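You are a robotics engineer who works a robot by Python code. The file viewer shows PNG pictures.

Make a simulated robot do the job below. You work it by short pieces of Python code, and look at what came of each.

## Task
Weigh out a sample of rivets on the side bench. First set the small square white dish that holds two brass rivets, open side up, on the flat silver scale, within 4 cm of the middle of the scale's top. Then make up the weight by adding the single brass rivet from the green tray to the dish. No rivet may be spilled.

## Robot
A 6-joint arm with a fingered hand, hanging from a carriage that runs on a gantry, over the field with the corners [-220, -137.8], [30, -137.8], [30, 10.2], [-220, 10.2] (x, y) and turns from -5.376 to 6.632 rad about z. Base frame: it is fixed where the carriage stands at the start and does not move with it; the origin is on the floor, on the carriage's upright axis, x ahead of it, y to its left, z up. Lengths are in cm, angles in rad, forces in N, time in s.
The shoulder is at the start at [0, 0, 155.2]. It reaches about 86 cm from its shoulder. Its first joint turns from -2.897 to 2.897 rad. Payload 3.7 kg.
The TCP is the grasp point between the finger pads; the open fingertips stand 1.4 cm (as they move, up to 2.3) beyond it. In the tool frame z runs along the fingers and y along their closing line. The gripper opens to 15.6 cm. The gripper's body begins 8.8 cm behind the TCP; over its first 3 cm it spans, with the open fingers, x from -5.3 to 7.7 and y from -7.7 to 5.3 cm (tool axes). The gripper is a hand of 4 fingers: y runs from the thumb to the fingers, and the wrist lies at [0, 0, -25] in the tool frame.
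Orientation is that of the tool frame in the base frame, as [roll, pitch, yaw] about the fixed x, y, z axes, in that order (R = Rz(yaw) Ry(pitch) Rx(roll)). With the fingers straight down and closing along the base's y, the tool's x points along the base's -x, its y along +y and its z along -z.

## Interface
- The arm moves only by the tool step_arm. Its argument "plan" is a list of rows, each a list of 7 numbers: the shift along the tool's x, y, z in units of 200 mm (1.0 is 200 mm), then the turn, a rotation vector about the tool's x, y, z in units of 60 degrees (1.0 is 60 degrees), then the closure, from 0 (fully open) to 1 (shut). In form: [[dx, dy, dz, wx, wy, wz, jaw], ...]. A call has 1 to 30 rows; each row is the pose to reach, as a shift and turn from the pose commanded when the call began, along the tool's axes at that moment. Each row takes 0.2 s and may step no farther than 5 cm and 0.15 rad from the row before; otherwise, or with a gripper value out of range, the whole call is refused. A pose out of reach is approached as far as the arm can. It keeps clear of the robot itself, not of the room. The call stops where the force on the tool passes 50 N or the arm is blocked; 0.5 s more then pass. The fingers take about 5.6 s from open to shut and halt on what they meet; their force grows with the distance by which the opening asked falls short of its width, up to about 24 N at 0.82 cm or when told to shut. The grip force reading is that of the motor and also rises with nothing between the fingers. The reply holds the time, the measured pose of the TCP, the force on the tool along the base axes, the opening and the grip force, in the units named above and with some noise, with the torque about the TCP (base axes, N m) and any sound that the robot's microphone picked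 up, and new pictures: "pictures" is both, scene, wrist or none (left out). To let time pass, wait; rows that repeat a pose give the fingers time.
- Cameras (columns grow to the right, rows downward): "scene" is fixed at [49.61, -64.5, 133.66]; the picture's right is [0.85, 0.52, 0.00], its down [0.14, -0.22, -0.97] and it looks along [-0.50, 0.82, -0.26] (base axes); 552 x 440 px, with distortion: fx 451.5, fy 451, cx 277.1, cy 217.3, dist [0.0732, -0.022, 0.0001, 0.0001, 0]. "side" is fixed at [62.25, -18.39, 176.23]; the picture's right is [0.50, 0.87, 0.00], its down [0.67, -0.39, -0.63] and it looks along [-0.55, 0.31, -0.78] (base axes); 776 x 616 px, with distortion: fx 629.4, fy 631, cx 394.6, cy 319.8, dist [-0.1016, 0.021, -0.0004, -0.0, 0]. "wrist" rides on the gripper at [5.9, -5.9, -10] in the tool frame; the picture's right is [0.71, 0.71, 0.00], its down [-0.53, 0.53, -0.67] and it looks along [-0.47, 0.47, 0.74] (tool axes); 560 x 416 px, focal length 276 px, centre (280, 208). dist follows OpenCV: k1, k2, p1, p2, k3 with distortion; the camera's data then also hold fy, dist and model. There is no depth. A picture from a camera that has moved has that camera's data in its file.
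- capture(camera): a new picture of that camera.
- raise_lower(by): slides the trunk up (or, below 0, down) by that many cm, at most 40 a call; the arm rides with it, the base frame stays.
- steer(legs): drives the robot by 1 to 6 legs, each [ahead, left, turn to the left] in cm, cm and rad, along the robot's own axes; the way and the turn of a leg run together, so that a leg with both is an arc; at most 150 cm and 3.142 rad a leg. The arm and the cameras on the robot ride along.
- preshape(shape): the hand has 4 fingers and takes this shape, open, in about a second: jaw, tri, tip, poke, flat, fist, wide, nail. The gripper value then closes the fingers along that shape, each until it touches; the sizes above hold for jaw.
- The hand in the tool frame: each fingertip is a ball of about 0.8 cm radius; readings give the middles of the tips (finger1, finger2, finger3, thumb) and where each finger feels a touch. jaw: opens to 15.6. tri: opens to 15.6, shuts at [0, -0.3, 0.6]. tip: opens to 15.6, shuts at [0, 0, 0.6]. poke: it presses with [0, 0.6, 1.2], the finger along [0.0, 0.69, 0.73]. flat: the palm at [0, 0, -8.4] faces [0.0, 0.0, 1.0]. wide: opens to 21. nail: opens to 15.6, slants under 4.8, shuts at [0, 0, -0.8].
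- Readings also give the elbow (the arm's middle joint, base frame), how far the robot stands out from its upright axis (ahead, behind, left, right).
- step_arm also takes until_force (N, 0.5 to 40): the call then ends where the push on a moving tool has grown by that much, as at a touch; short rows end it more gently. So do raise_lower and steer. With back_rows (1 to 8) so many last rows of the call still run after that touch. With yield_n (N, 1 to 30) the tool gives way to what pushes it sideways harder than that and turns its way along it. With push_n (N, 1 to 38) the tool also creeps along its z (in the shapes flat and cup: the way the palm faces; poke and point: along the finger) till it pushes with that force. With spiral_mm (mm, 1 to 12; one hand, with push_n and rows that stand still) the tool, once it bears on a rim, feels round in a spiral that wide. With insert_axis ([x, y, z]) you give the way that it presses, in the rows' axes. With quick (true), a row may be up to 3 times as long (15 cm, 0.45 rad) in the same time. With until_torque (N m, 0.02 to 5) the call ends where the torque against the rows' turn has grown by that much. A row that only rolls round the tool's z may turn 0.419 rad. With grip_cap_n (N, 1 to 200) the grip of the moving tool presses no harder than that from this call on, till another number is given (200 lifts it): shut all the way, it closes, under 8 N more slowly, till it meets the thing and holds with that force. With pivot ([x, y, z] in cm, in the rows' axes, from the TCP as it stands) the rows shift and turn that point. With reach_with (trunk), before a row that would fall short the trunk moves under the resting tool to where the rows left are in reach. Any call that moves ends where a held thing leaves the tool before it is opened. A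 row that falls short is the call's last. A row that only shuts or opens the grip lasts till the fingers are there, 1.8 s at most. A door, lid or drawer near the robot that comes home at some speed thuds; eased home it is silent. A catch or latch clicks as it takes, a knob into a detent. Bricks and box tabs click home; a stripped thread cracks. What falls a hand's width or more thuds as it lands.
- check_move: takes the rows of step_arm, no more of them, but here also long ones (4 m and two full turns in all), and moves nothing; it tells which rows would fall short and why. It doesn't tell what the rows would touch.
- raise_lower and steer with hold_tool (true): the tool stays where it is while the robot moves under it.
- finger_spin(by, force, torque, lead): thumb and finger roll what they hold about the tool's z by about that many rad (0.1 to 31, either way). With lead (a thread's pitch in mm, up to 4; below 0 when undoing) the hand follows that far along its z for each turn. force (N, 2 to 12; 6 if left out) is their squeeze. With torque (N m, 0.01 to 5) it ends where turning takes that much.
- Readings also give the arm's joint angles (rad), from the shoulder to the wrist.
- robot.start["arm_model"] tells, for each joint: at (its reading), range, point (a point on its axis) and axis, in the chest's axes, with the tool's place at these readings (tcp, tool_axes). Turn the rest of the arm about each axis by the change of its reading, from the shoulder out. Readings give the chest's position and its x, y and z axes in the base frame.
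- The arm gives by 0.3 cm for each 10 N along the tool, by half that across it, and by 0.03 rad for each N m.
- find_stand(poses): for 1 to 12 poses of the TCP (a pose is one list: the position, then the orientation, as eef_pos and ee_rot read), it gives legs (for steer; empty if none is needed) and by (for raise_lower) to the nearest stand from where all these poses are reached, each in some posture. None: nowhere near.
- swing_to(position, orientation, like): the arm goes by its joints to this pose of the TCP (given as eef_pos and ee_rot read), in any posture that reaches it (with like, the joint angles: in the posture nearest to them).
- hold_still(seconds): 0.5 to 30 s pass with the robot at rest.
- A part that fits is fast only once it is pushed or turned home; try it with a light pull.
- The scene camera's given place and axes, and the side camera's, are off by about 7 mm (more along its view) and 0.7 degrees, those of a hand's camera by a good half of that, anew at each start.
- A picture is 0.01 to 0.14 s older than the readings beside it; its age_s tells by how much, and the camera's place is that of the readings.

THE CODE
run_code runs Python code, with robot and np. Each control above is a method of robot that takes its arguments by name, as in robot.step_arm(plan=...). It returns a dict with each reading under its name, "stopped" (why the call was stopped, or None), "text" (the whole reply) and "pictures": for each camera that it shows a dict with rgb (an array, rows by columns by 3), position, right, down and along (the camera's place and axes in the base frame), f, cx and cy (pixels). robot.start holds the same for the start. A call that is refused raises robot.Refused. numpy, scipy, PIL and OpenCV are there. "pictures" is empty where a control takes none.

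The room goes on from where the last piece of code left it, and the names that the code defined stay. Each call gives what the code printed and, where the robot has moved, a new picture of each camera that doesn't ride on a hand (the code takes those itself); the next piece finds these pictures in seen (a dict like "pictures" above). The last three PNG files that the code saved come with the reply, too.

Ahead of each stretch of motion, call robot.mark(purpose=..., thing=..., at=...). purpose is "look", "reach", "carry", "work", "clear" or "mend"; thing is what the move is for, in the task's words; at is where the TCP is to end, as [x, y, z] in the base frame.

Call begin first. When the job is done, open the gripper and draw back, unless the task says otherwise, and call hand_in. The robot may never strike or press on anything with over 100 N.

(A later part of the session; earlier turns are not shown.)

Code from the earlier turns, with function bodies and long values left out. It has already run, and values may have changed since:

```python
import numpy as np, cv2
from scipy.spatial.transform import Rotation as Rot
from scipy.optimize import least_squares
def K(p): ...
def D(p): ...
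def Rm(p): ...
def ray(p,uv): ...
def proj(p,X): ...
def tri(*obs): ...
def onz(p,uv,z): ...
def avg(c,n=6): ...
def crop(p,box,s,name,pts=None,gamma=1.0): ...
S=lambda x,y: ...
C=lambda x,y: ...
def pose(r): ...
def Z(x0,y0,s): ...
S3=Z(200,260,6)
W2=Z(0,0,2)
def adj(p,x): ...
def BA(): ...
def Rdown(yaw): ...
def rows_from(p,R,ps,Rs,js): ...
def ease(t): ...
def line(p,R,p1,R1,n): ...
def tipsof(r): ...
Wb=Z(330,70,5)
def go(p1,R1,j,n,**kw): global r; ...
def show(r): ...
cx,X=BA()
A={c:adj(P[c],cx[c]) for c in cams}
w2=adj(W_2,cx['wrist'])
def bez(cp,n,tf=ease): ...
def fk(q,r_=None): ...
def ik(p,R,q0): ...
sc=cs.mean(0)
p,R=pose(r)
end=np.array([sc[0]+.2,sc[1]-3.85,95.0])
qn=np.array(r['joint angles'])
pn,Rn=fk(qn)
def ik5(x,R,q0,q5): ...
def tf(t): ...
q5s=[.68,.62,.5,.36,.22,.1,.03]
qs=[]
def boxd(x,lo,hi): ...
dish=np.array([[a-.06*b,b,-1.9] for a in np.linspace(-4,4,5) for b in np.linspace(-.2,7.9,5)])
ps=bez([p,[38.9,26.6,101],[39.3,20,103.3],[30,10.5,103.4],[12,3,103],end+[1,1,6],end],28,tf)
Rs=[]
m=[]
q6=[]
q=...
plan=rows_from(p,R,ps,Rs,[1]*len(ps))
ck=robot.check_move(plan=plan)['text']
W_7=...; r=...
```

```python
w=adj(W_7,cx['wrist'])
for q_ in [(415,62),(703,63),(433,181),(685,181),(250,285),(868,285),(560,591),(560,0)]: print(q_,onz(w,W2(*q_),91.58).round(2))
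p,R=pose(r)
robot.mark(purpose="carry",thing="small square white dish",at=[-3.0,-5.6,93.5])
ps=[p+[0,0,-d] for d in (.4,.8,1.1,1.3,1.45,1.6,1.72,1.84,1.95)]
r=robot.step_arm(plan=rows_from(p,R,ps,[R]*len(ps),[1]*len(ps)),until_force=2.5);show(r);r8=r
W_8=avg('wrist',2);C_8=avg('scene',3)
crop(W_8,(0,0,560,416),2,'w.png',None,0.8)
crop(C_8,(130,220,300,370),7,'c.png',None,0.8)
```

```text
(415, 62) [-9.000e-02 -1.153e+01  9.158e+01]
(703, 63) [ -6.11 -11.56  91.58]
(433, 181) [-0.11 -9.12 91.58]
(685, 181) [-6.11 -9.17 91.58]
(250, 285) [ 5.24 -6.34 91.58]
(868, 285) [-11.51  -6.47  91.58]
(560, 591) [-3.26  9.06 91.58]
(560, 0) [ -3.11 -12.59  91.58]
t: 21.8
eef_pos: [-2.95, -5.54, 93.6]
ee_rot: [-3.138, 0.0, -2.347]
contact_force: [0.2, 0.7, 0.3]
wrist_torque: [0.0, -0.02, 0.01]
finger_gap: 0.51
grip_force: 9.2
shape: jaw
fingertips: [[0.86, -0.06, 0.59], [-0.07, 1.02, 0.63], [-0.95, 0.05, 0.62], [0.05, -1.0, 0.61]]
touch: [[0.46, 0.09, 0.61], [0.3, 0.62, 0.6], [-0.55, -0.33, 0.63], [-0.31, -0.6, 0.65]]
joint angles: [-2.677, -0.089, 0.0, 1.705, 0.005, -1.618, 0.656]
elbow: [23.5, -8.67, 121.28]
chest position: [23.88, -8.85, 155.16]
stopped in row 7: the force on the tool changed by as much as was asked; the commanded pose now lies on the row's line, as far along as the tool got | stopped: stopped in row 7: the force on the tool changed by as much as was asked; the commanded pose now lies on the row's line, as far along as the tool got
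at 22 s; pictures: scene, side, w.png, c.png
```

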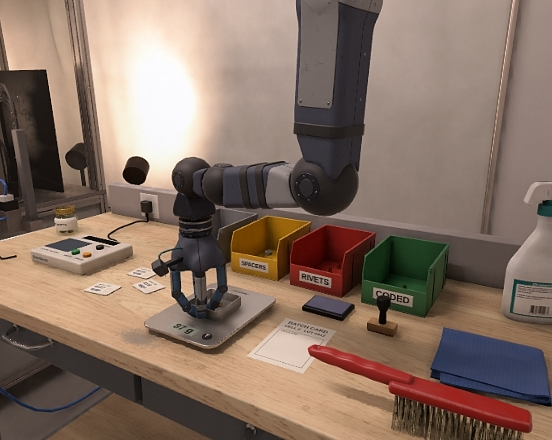

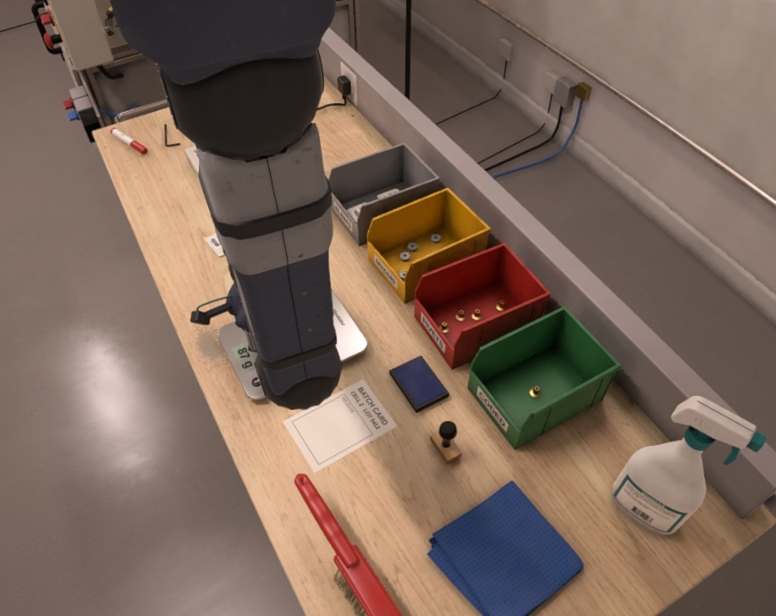

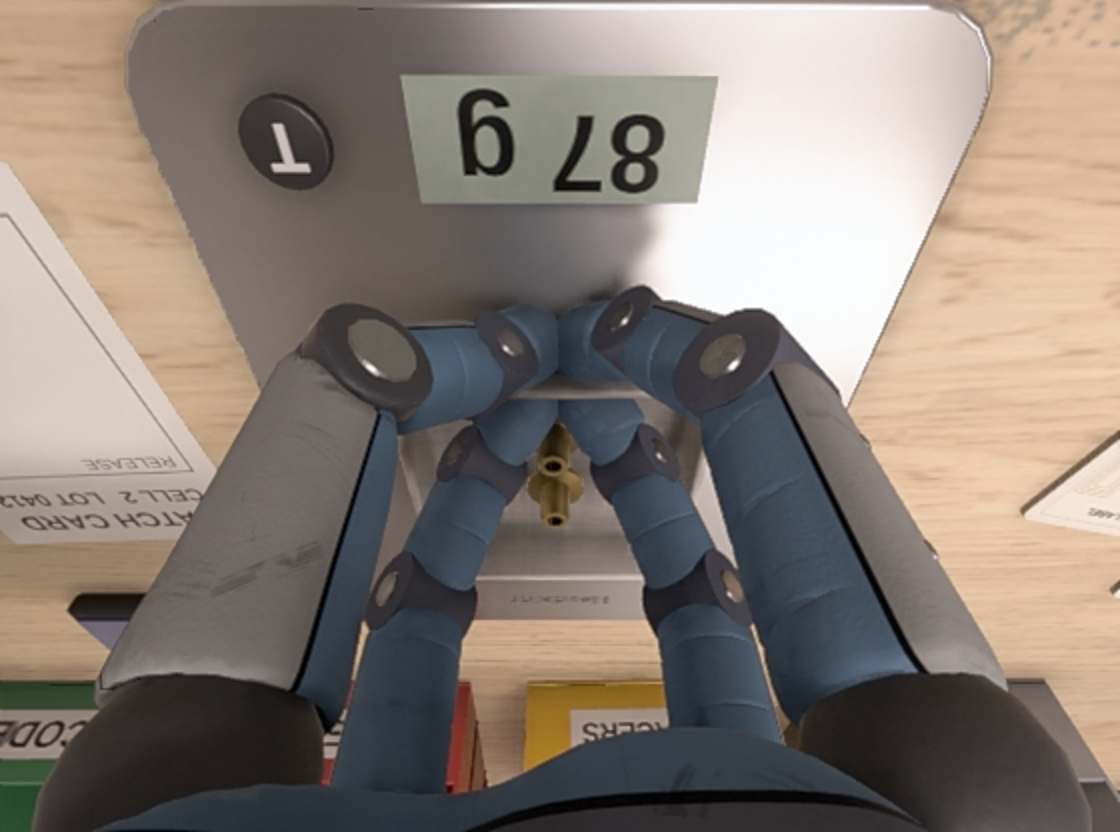

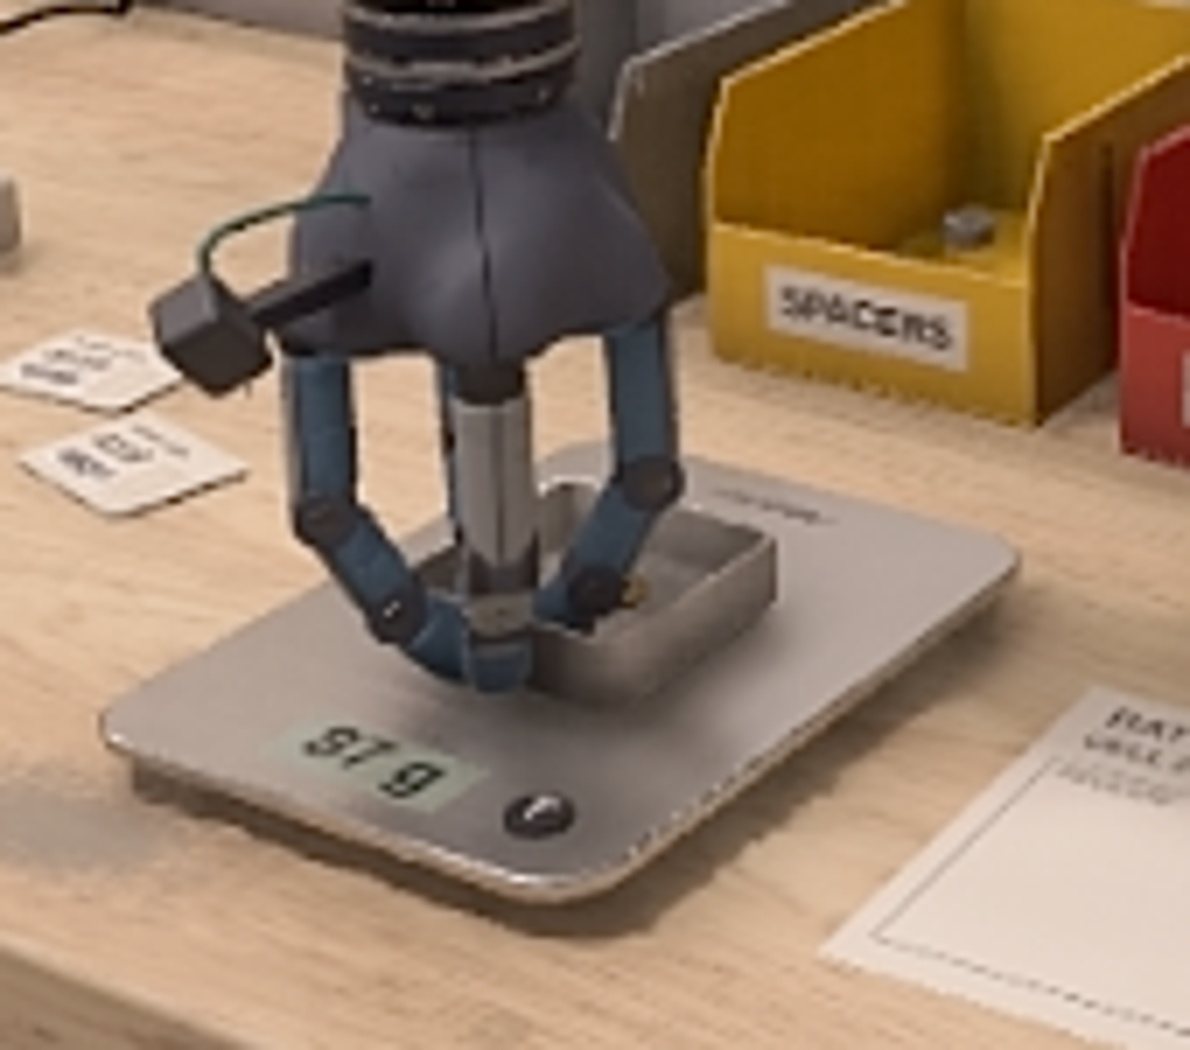

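```python
p,R=pose(r)
robot.mark(purpose="clear",thing="small square white dish",at=[-2.95,-5.5,97.6])
ps=[p,p]+[p+[0,0,d] for d in (.3,1.0,2.0,3.1,4.0)]
r=robot.step_arm(plan=rows_from(p,R,ps,[R]*len(ps),[.83]*len(ps)));show(r);r9=r
W_9=avg('wrist',3);C_9=avg('scene',3)
crop(W_9,(0,0,560,416),2,'w.png',None,0.8)
crop(C_9,(130,220,300,370),7,'c.png',None,0.8)
```

```text
t: 24.7
eef_pos: [-3.02, -5.59, 97.61]
ee_rot: [-3.138, 0.0, -2.347]
contact_force: [-0.9, 0.5, 0.9]
wrist_torque: [0.0, -0.03, -0.02]
finger_gap: 2.72
grip_force: 0.2
shape: jaw
fingertips: [[2.1, -0.06, 0.65], [0.04, 2.1, 0.59], [-2.22, 0.0, 0.55], [0.05, -2.19, 0.6]]
joint angles: [-2.676, -0.091, 0.0, 1.855, 0.003, -1.766, 0.658]
elbow: [23.5, -8.67, 121.28]
chest position: [23.88, -8.85, 155.16] | stopped: None
at 25 s; pictures: scene, side, w.png, c.png
```

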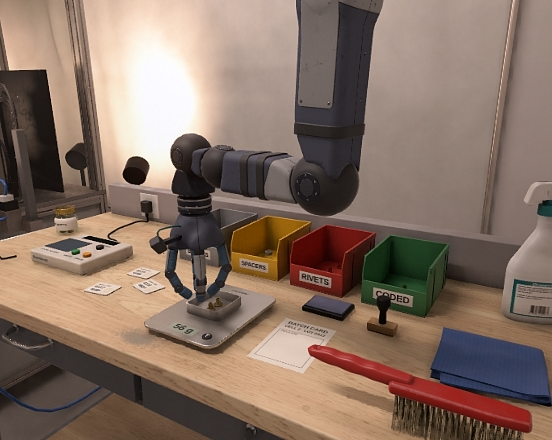

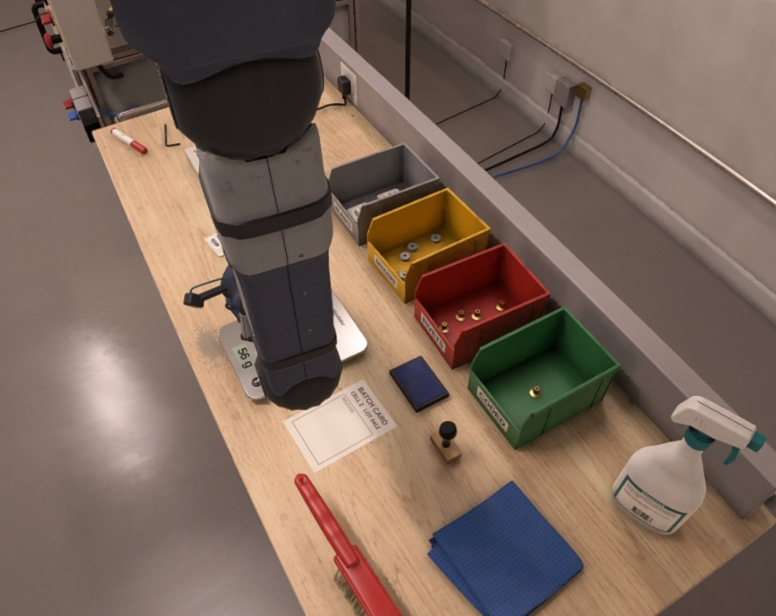

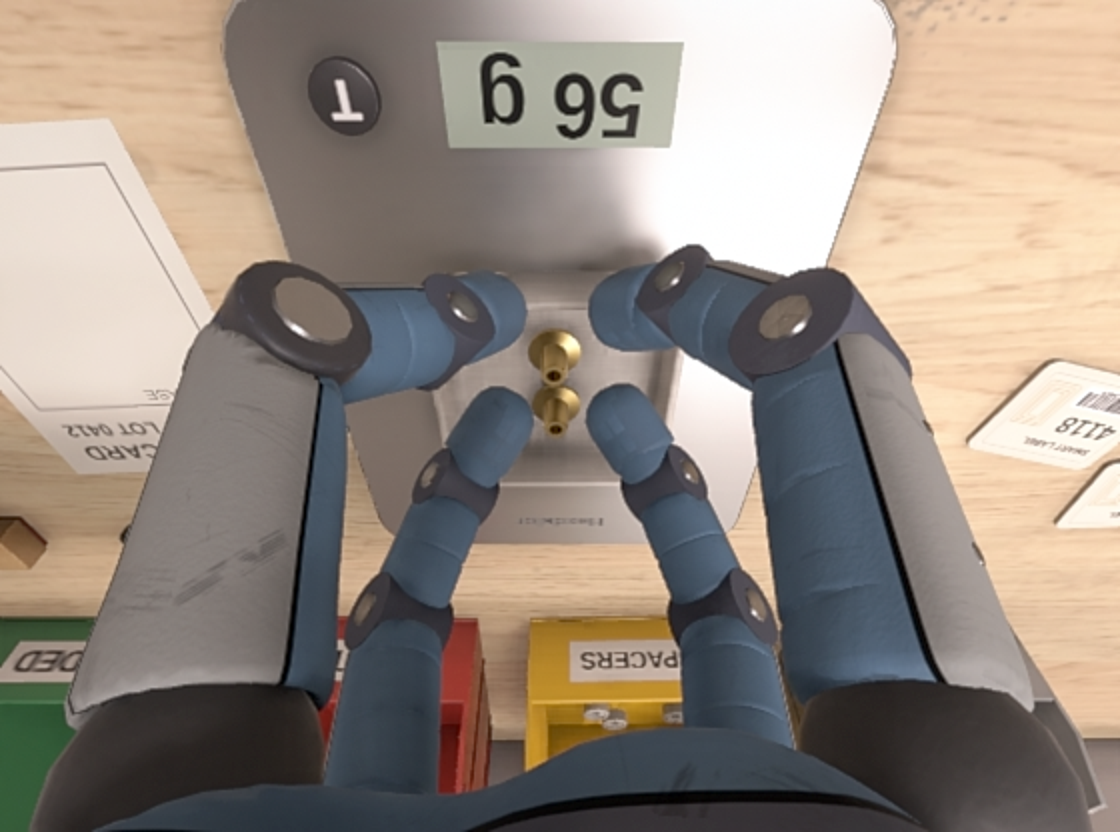

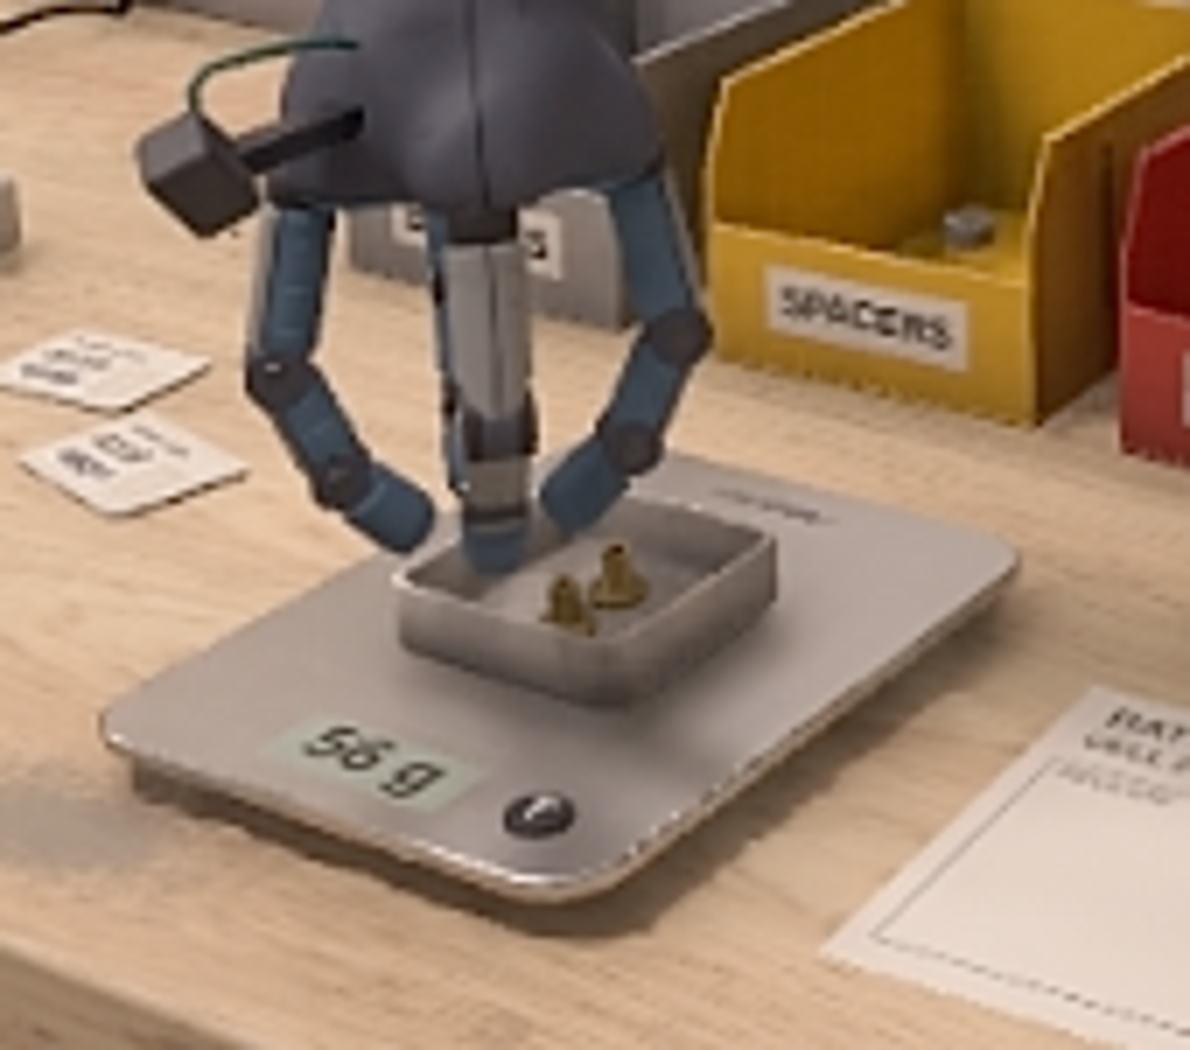

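```python
p,R=pose(r);Rb=Rdown(np.radians(45.3))
tg=np.array([25.9,28.3,99.5])
ps=bez([p,p+[1.5,2,4.5],[10,8,103.3],[23,20,103.5],tg+[0,-.5,3],tg],17)
Rs=line(p,R,tg,Rb,17)[1]
print(ps.round(1))
plan=rows_from(p,R,ps,Rs,[.83]*len(ps))
ck=robot.check_move(plan=plan)['text'];print(ck[:200])
if ck.startswith('every'):
    robot.mark(purpose="reach",thing="single brass rivet in the green tray",at=list(map(float,tg)))
    r=robot.step_arm(plan=plan);show(r);r10=r
    W_10=avg('wrist',3);S_10=avg('side',3)
    w=adj(W_10,cx['wrist'])
    crop(W_10,(0,0,560,416),2,'w.png',proj(w,[X['rivet_top']]),0.8)
    crop(S_10,(200,260,400,420),6,'s.png',proj(A['side'],[sc+[0,0,.3]]))
```

```text
[[ -2.9  -5.4  98. ]
 [ -2.3  -4.7  99.1]
 [ -1.2  -3.5 100.3]
 [  0.6  -1.6 101.4]
 [  2.8   0.7 102.2]
 [  5.4   3.3 102.7]
 [  8.2   6.1 103. ]
 [ 11.2   8.9 103.2]
 [ 14.2  11.9 103.3]
 [ 17.2  14.8 103.3]
 [ 19.8  17.8 103.3]
 [ 22.1  20.7 103.2]
 [ 23.8  23.5 102.9]
 [ 25.   25.9 102.2]
 [ 25.7  27.5 101.1]
 [ 25.9  28.2 100. ]
 [ 25.9  28.3  99.5]]
every row is in reach
fingertips at the last pose, as now bent (base frame): [[24.6, 26.7, 98.8], [24.6, 29.7, 98.9], [27.7, 29.8, 98.9], [27.7, 26.6, 98.9]]
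t: 28.6
eef_pos: [26.07, 28.25, 99.54]
ee_rot: [-3.141, -0.003, -2.358]
contact_force: [-0.6, -0.1, -0.4]
wrist_torque: [0.02, 0.01, 0.01]
finger_gap: 2.72
grip_force: 0.1
shape: jaw
fingertips: [[2.1, -0.06, 0.65], [0.04, 2.1, 0.59], [-2.22, 0.0, 0.55], [0.05, -2.19, 0.6]]
joint angles: [-1.166, 0.208, 0.0, 1.567, 0.007, -1.778, -0.85]
elbow: [24.47, 1.57, 122.5]
chest position: [23.88, -8.85, 155.16] | stopped: None
at 29 s; pictures: scene, side, w.png, s.png
```

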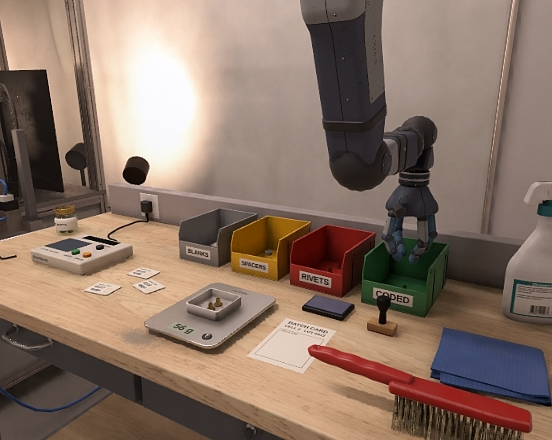

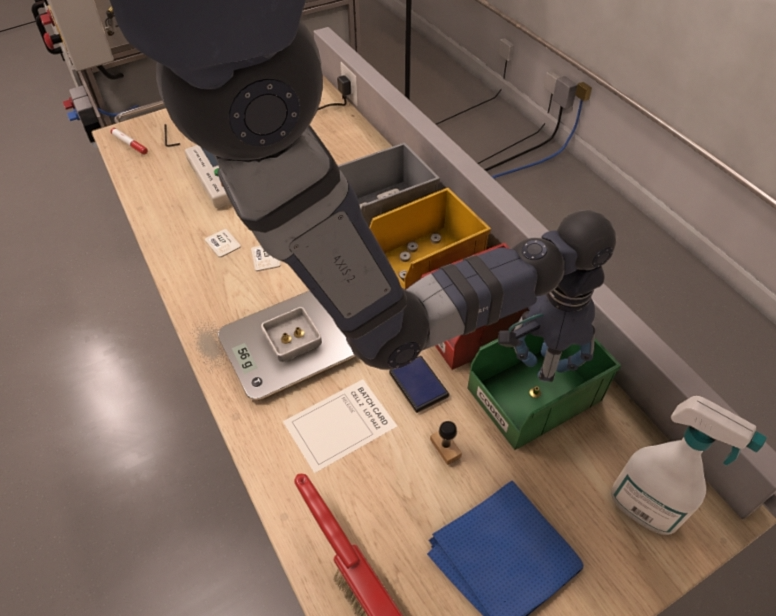

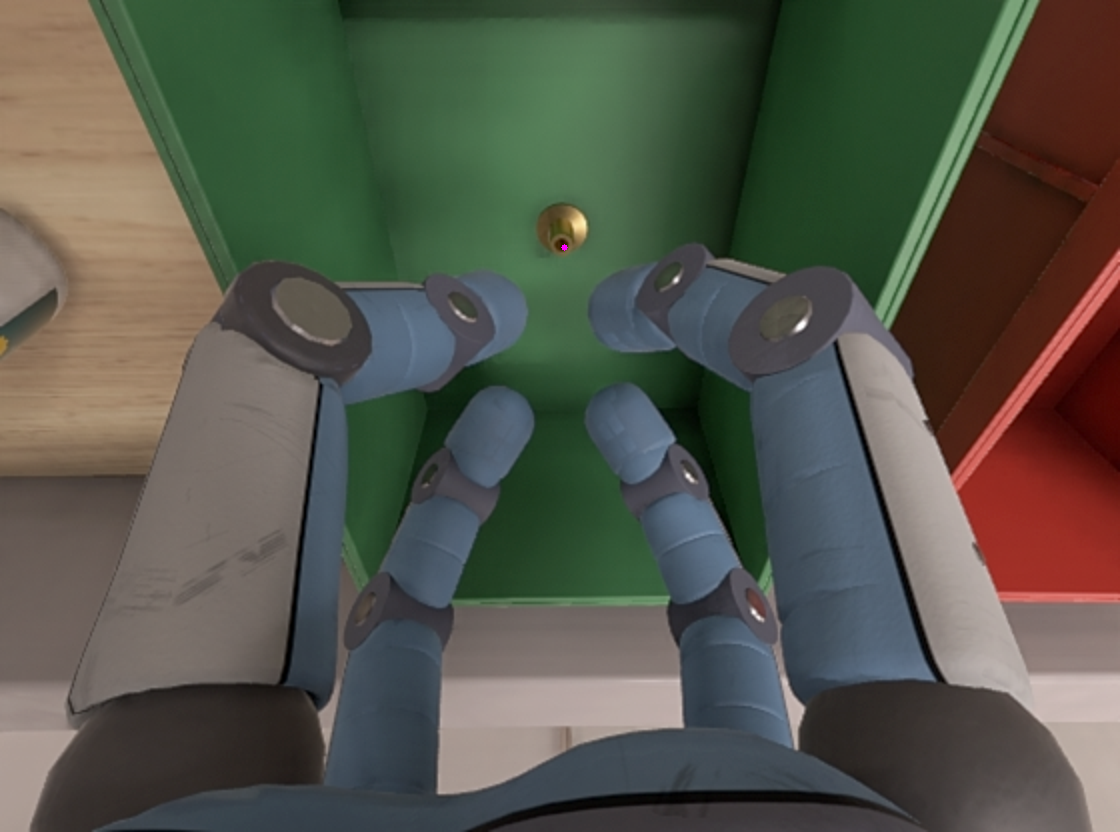

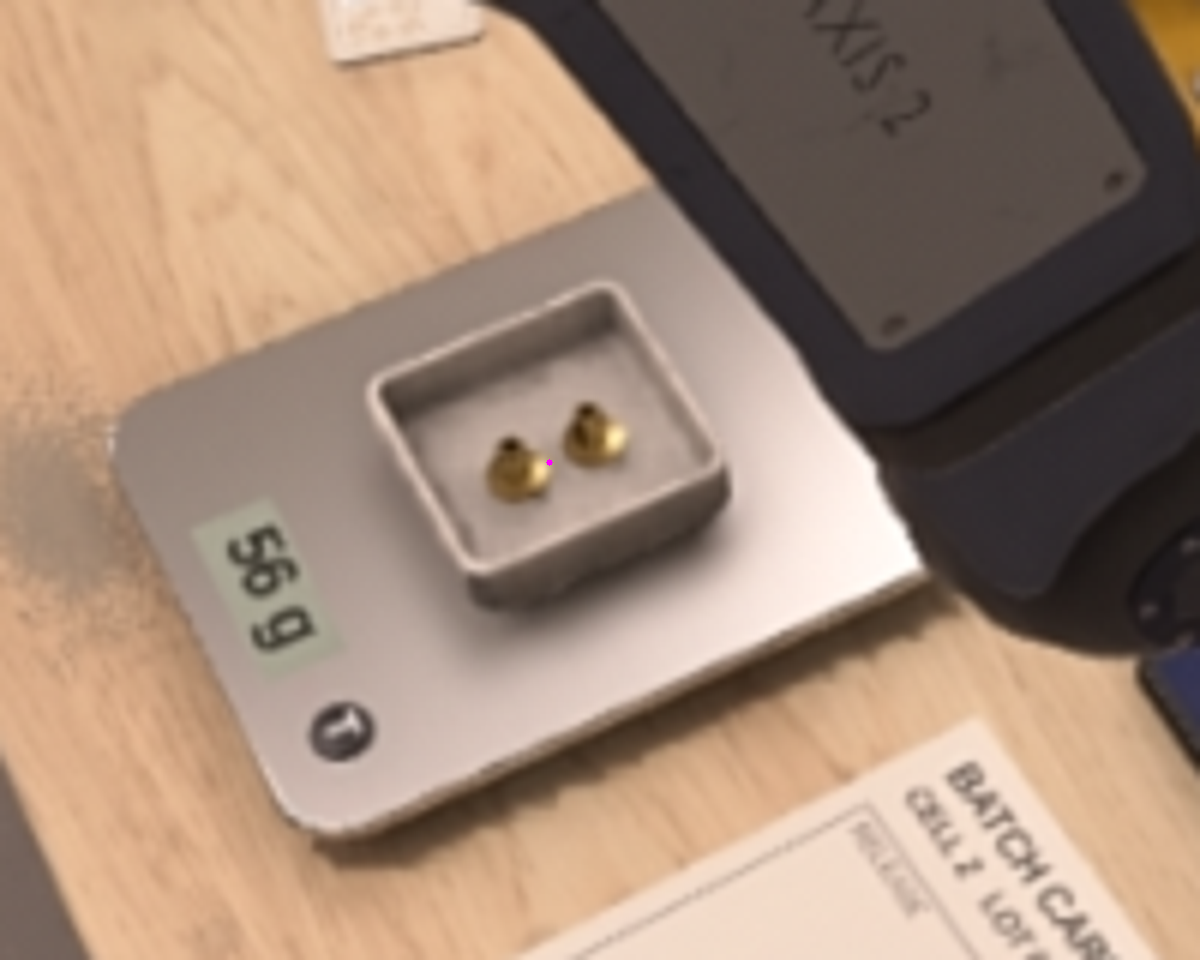

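```python
robot.mark(purpose="reach",thing="single brass rivet in the green tray",at=[26.0,28.25,95.0])
r=robot.raise_lower(by=-4.5);show(r);r11=r
W_11=avg('wrist',4)
w=adj(W_11,cx['wrist'])
crop(W_11,(220,100,340,230),8,'w.png',proj(w,np.r_[[X['rivet_top']],tipsof(r)]),0.8)
crop(W_10,(255,90,305,140),16,'w2.png',None,0.8)
```

```text
t: 29.8
eef_pos: [26.16, 28.21, 95.05]
ee_rot: [-3.141, -0.003, -2.358]
contact_force: [-0.9, -0.3, -0.6]
wrist_torque: [0.01, 0.04, -0.02]
finger_gap: 2.72
grip_force: 0.0
shape: jaw
fingertips: [[2.1, -0.06, 0.65], [0.04, 2.1, 0.59], [-2.22, 0.0, 0.55], [0.05, -2.19, 0.6]]
joint angles: [-1.168, 0.204, 0.0, 1.574, 0.007, -1.782, -0.848]
elbow: [24.33, 1.66, 118.02]
chest position: [23.95, -8.81, 150.71] | stopped: None
at 30 s; pictures: scene, side, w.png, w2.png
```

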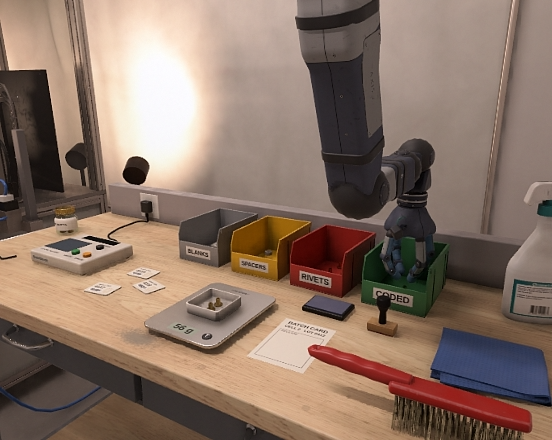

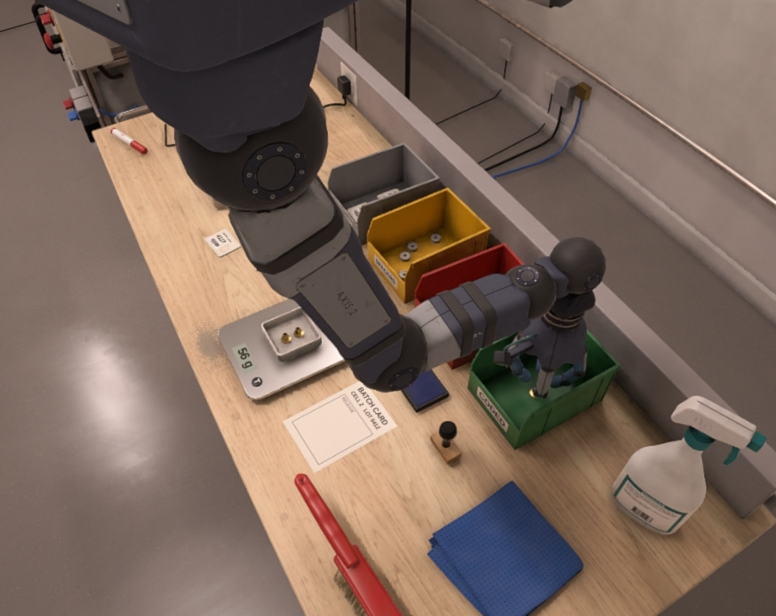

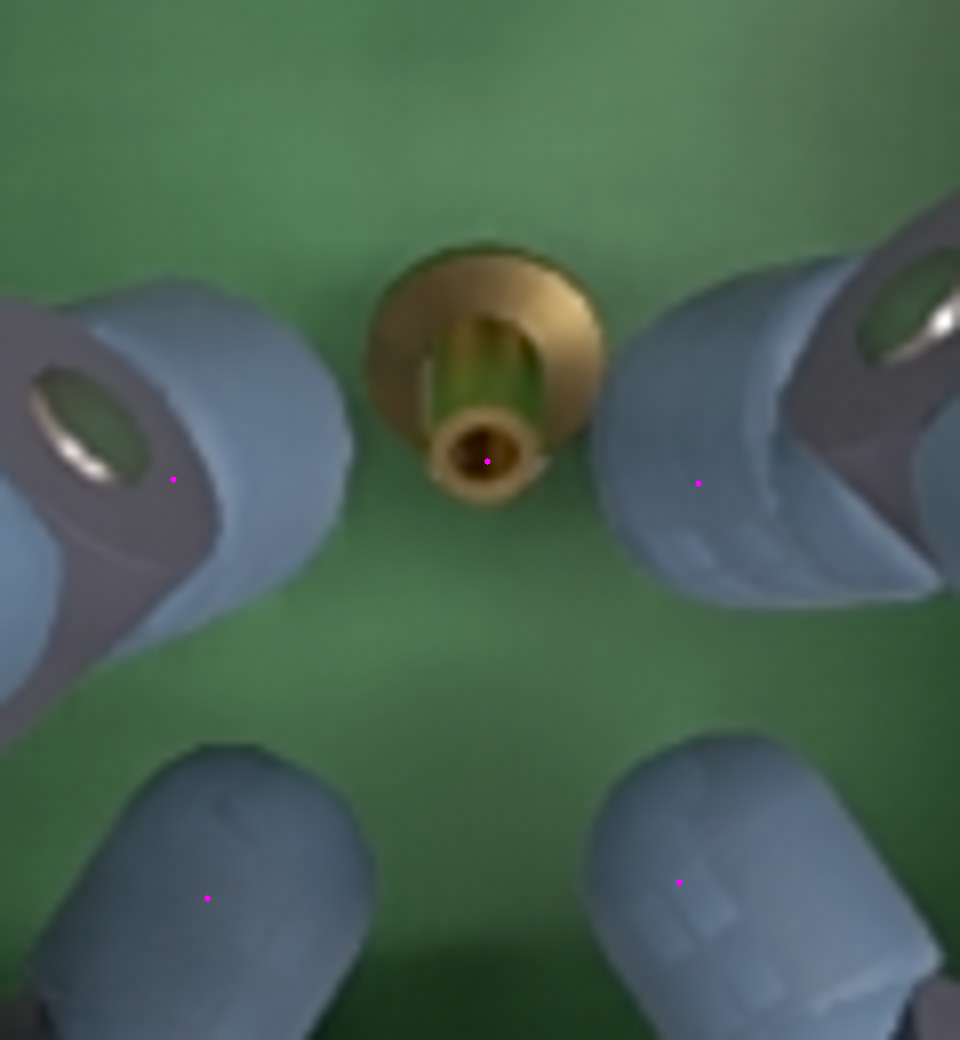

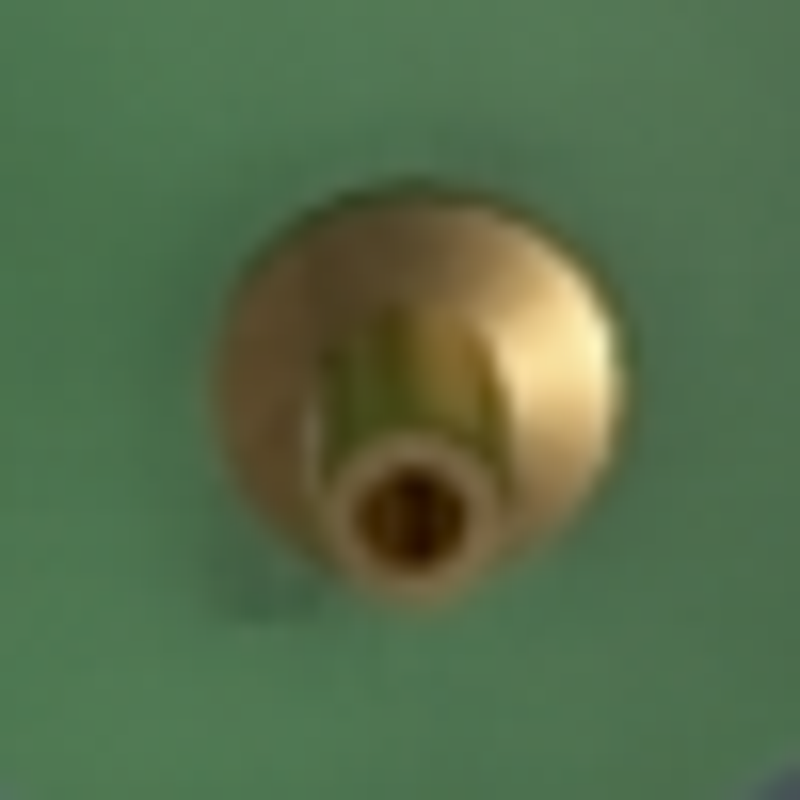

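```python
We=Z(220,100,8);Wf=Z(255,90,16)
w10=adj(W_10,cx['wrist']);w11=adj(W_11,cx['wrist'])
top=[(w10,Wf(412,520)),(w11,We(486,455)),(w2,Wb(530,210))]
base=[(w10,Wf(420,375)),(w11,We(487,357)),(w2,Wb(498,177))]
print(tri(*top),tri(*top[:2]),tri(*base),tri(*base[:2]))
print(onz(w11,We(486,455),91.65),onz(w11,We(487,357),90.25))
w9=adj(W_9,cx['wrist'])
print('dish rivets',tri((w9,W2(553,376)),(A['side'],S3(513,445))),tri((w9,W2(556,429)),(A['side'],S3(590,411))))
print('rim',[onz(A['side'],S3(*q),93.9).round(2) for q in [(490,330),(668,375),(598,525),(418,480)]])
```

```text
(array([25.94106665, 28.21120531, 91.5504817 ]), [0.05, 0.04, 0.02]) (array([25.94289577, 28.07034017, 91.79371183]), [0.04, 0.04]) (array([25.91070177, 28.17611617, 90.2143671 ]), [0.07, 0.03, 0.06]) (array([25.91674721, 27.87761382, 90.76204397]), [0.03, 0.03])
[25.8990393  28.15722288 91.65      ] [25.88512462 28.15813335 90.25      ]
dish rivets (array([-2.76037217, -2.90091033, 93.77842312]), [0.01, 0.01]) (array([-2.85861058, -0.50457208, 93.68565149]), [0.01, 0.01])
rim [array([-6.83, -1.83, 93.9 ]), array([-2.78,  1.91, 93.9 ]), array([ 1.04, -1.99, 93.9 ]), array([-2.87, -5.71, 93.9 ])]
at 30 s; pictures: none, as the robot has not moved
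```

```python
robot.mark(purpose="reach",thing="single brass rivet in the green tray",at=[25.9,28.17,91.75])
p,R=pose(r)
go([25.9,28.17,91.75],R,.83,6,until_force=3);r12=r
W_12=avg('wrist',4)
w12=adj(W_12,cx['wrist'])
p,R=pose(r)
crop(W_12,(220,120,340,250),8,'w.png',proj(w12,np.r_[[[p[0],p[1],91.6],[p[0],p[1],90.25]],tipsof(r)]),0.7)
```

```text
t: 32.1
eef_pos: [25.85, 28.01, 91.8]
ee_rot: [-3.141, -0.003, -2.358]
contact_force: [-0.3, 0.3, 0.3]
wrist_torque: [0.02, -0.01, 0.02]
finger_gap: 2.72
grip_force: 0.0
shape: jaw
fingertips: [[2.17, 0.03, 0.64], [0.04, 2.1, 0.59], [-2.22, 0.0, 0.55], [0.05, -2.19, 0.6]]
joint angles: [-1.175, 0.204, 0.0, 1.454, 0.019, -1.662, -0.852]
elbow: [24.4, 1.67, 118.14]
chest position: [23.95, -8.81, 150.71]
stopped in row 6: the force on the tool changed by as much as was asked; the commanded pose now lies on the row's line, as far along as the tool got | stopped: stopped in row 6: the force on the tool changed by as much as was asked; the commanded pose now lies on the row's line, as far along as the tool got
at 32 s; pictures: scene, side, w.png
```

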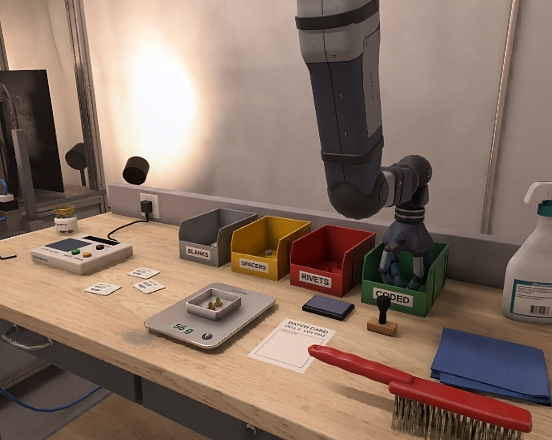

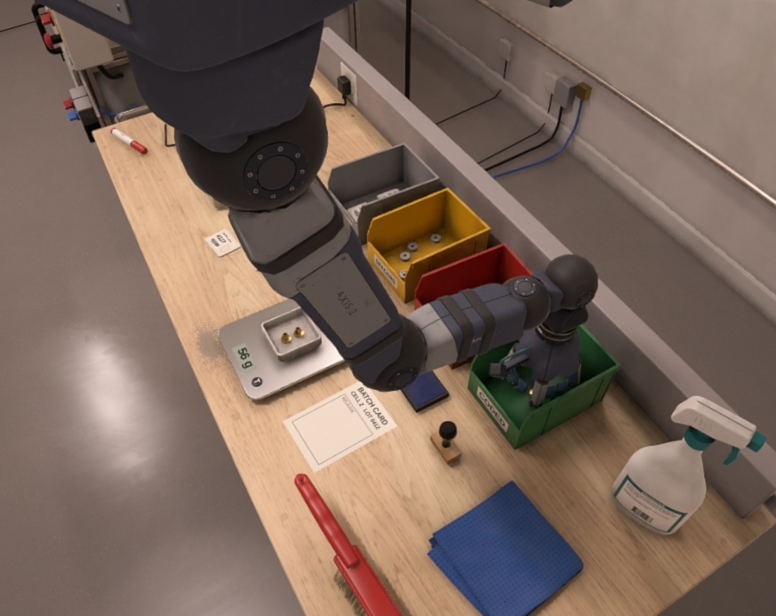

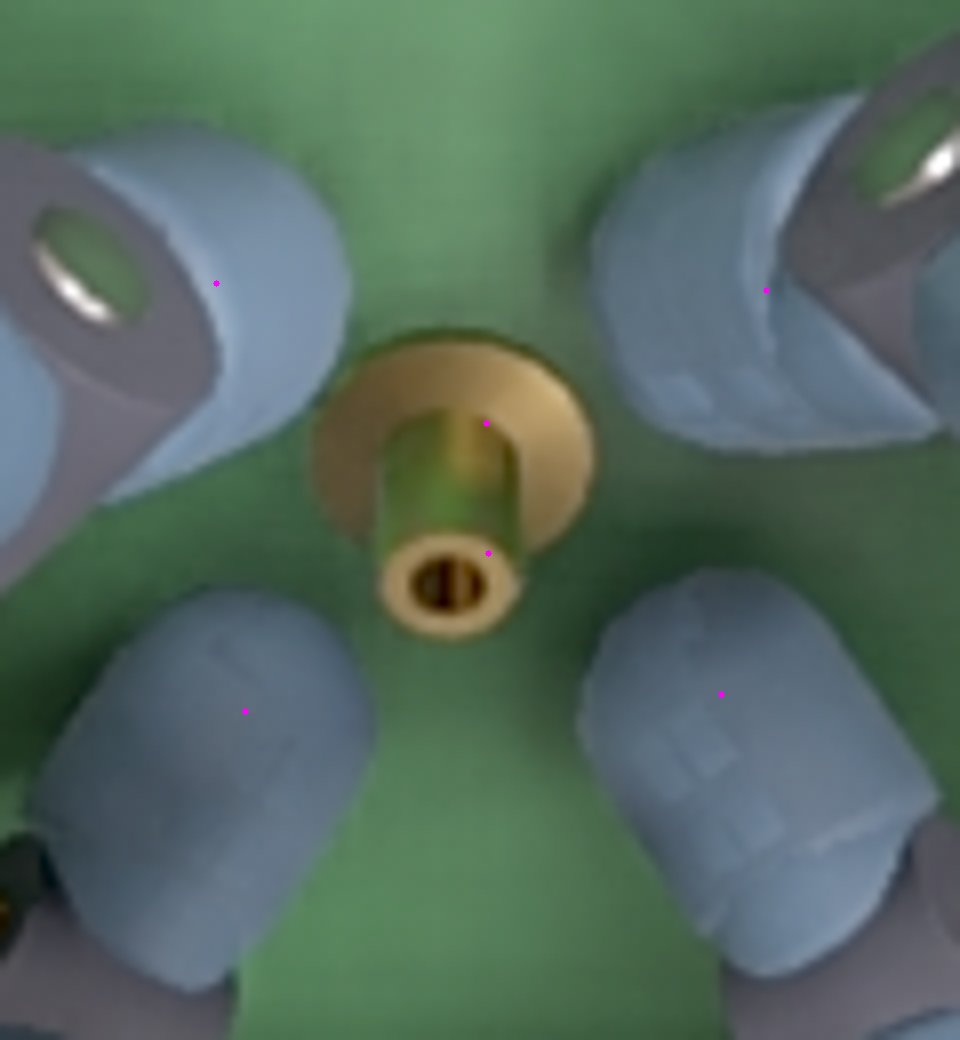

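```python
p,R=pose(r)
robot.mark(purpose="reach",thing="single brass rivet in the green tray",at=list(map(float,p+[.15,.08,.06])))
ps=[p+np.array([0.15,0.08,0.06])]*5
r=robot.step_arm(plan=rows_from(p,R,ps,[R]*5,[1]*5),grip_cap_n=8);show(r);r13=r
W_13=avg('wrist',3)
crop(W_13,(220,120,340,250),8,'w.png',None,0.7)
```

```text
t: 33.6
eef_pos: [26.0, 28.33, 91.92]
ee_rot: [3.141, -0.003, -2.358]
contact_force: [-0.2, -0.7, 2.2]
mean force: [-0.19, -0.34, 2.34]
wrist_torque: [0.0, -0.01, 0.01]
finger_gap: 0.48
grip_force: 8.1
shape: jaw
fingertips: [[0.86, -0.03, 0.63], [-0.03, 1.01, 0.61], [-1.29, 0.01, 0.61], [0.07, -1.05, 0.62]]
touch: [[0.5, -0.05, 0.98], [-0.14, 0.55, 0.82], [-0.79, -0.02, 1.12], [-0.14, -0.58, 0.65]]
joint angles: [-1.169, 0.206, 0.0, 1.456, 0.017, -1.663, -0.857]
elbow: [24.4, 1.67, 118.14]
chest position: [23.95, -8.8, 150.71] | stopped: None
at 34 s; pictures: scene, side, w.png
```

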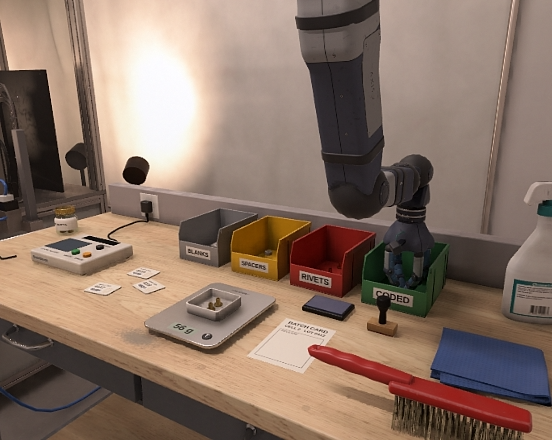

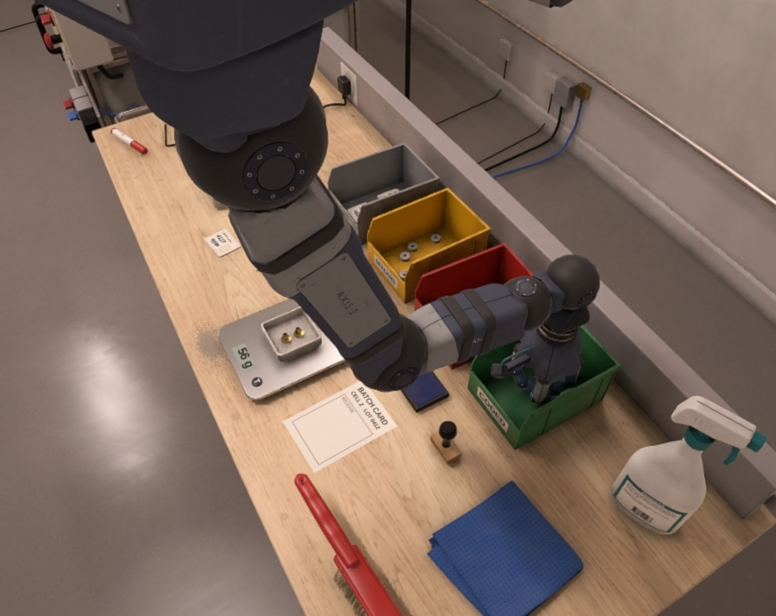

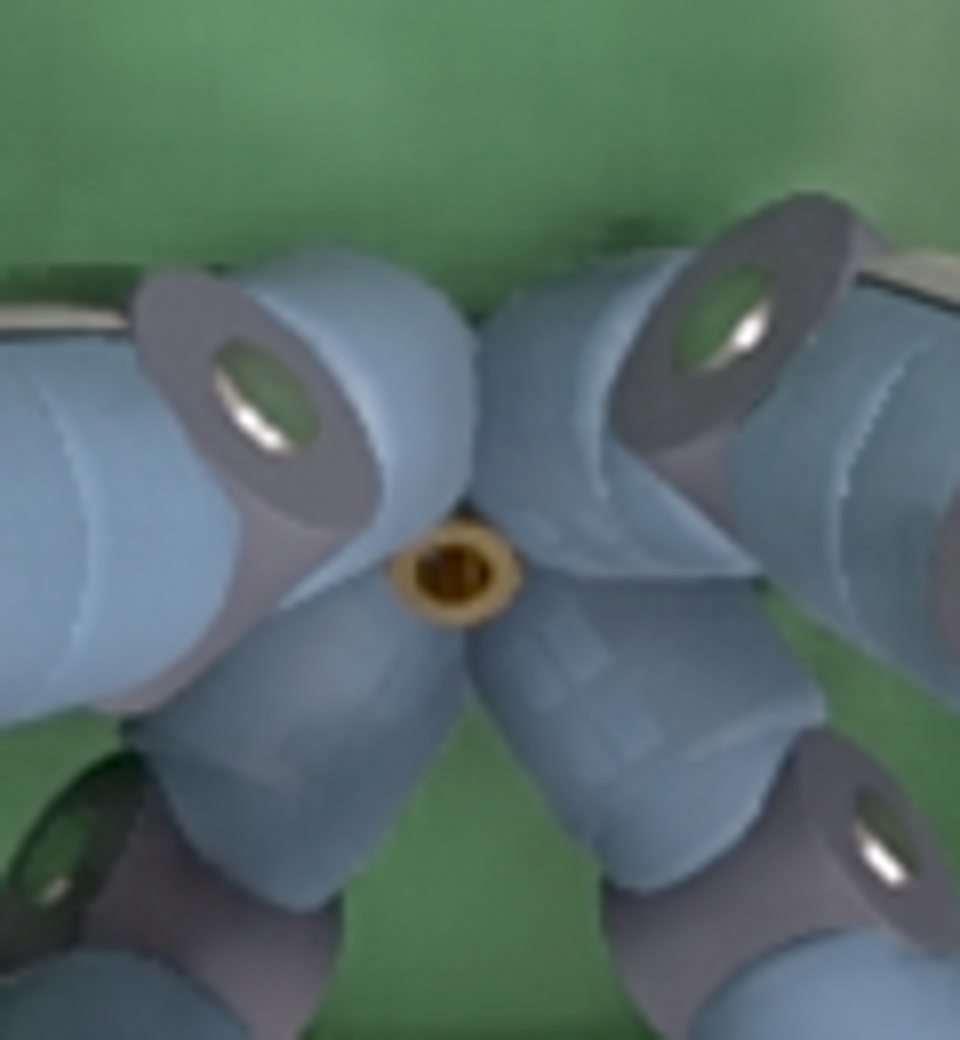

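```python
p,R=pose(r)
robot.mark(purpose="carry",thing="single brass rivet",at=list(map(float,p+[0,0,3.2])))
ps=[p+[0,0,d] for d in (.3,.9,1.7,2.5,3.2)]
r=robot.step_arm(plan=rows_from(p,R,ps,[R]*5,[1]*5));show(r);r14=r
W_14=avg('wrist',3);C_14=avg('scene',4)
crop(W_14,(220,120,340,250),8,'w.png',None,0.7)
crop(C_14,(360,210,460,320),10,'c.png',None,0.6)
```

```text
t: 35.1
eef_pos: [26.08, 28.27, 95.2]
ee_rot: [-3.141, -0.003, -2.358]
contact_force: [0.1, -0.2, -0.3]
wrist_torque: [0.0, 0.01, -0.01]
finger_gap: 0.48
grip_force: 7.7
shape: jaw
fingertips: [[0.86, -0.03, 0.63], [-0.03, 1.01, 0.61], [-1.29, 0.01, 0.61], [0.07, -1.05, 0.62]]
touch: [[0.46, -0.01, 1.01], [-0.07, 0.45, 0.77], [-0.75, 0.07, 1.18], [-0.09, -0.52, 0.74]]
joint angles: [-1.169, 0.204, 0.0, 1.574, 0.007, -1.784, -0.846]
elbow: [24.4, 1.67, 118.14]
chest position: [23.96, -8.81, 150.71] | stopped: None
at 35 s; pictures: scene, side, w.png, c.png
```

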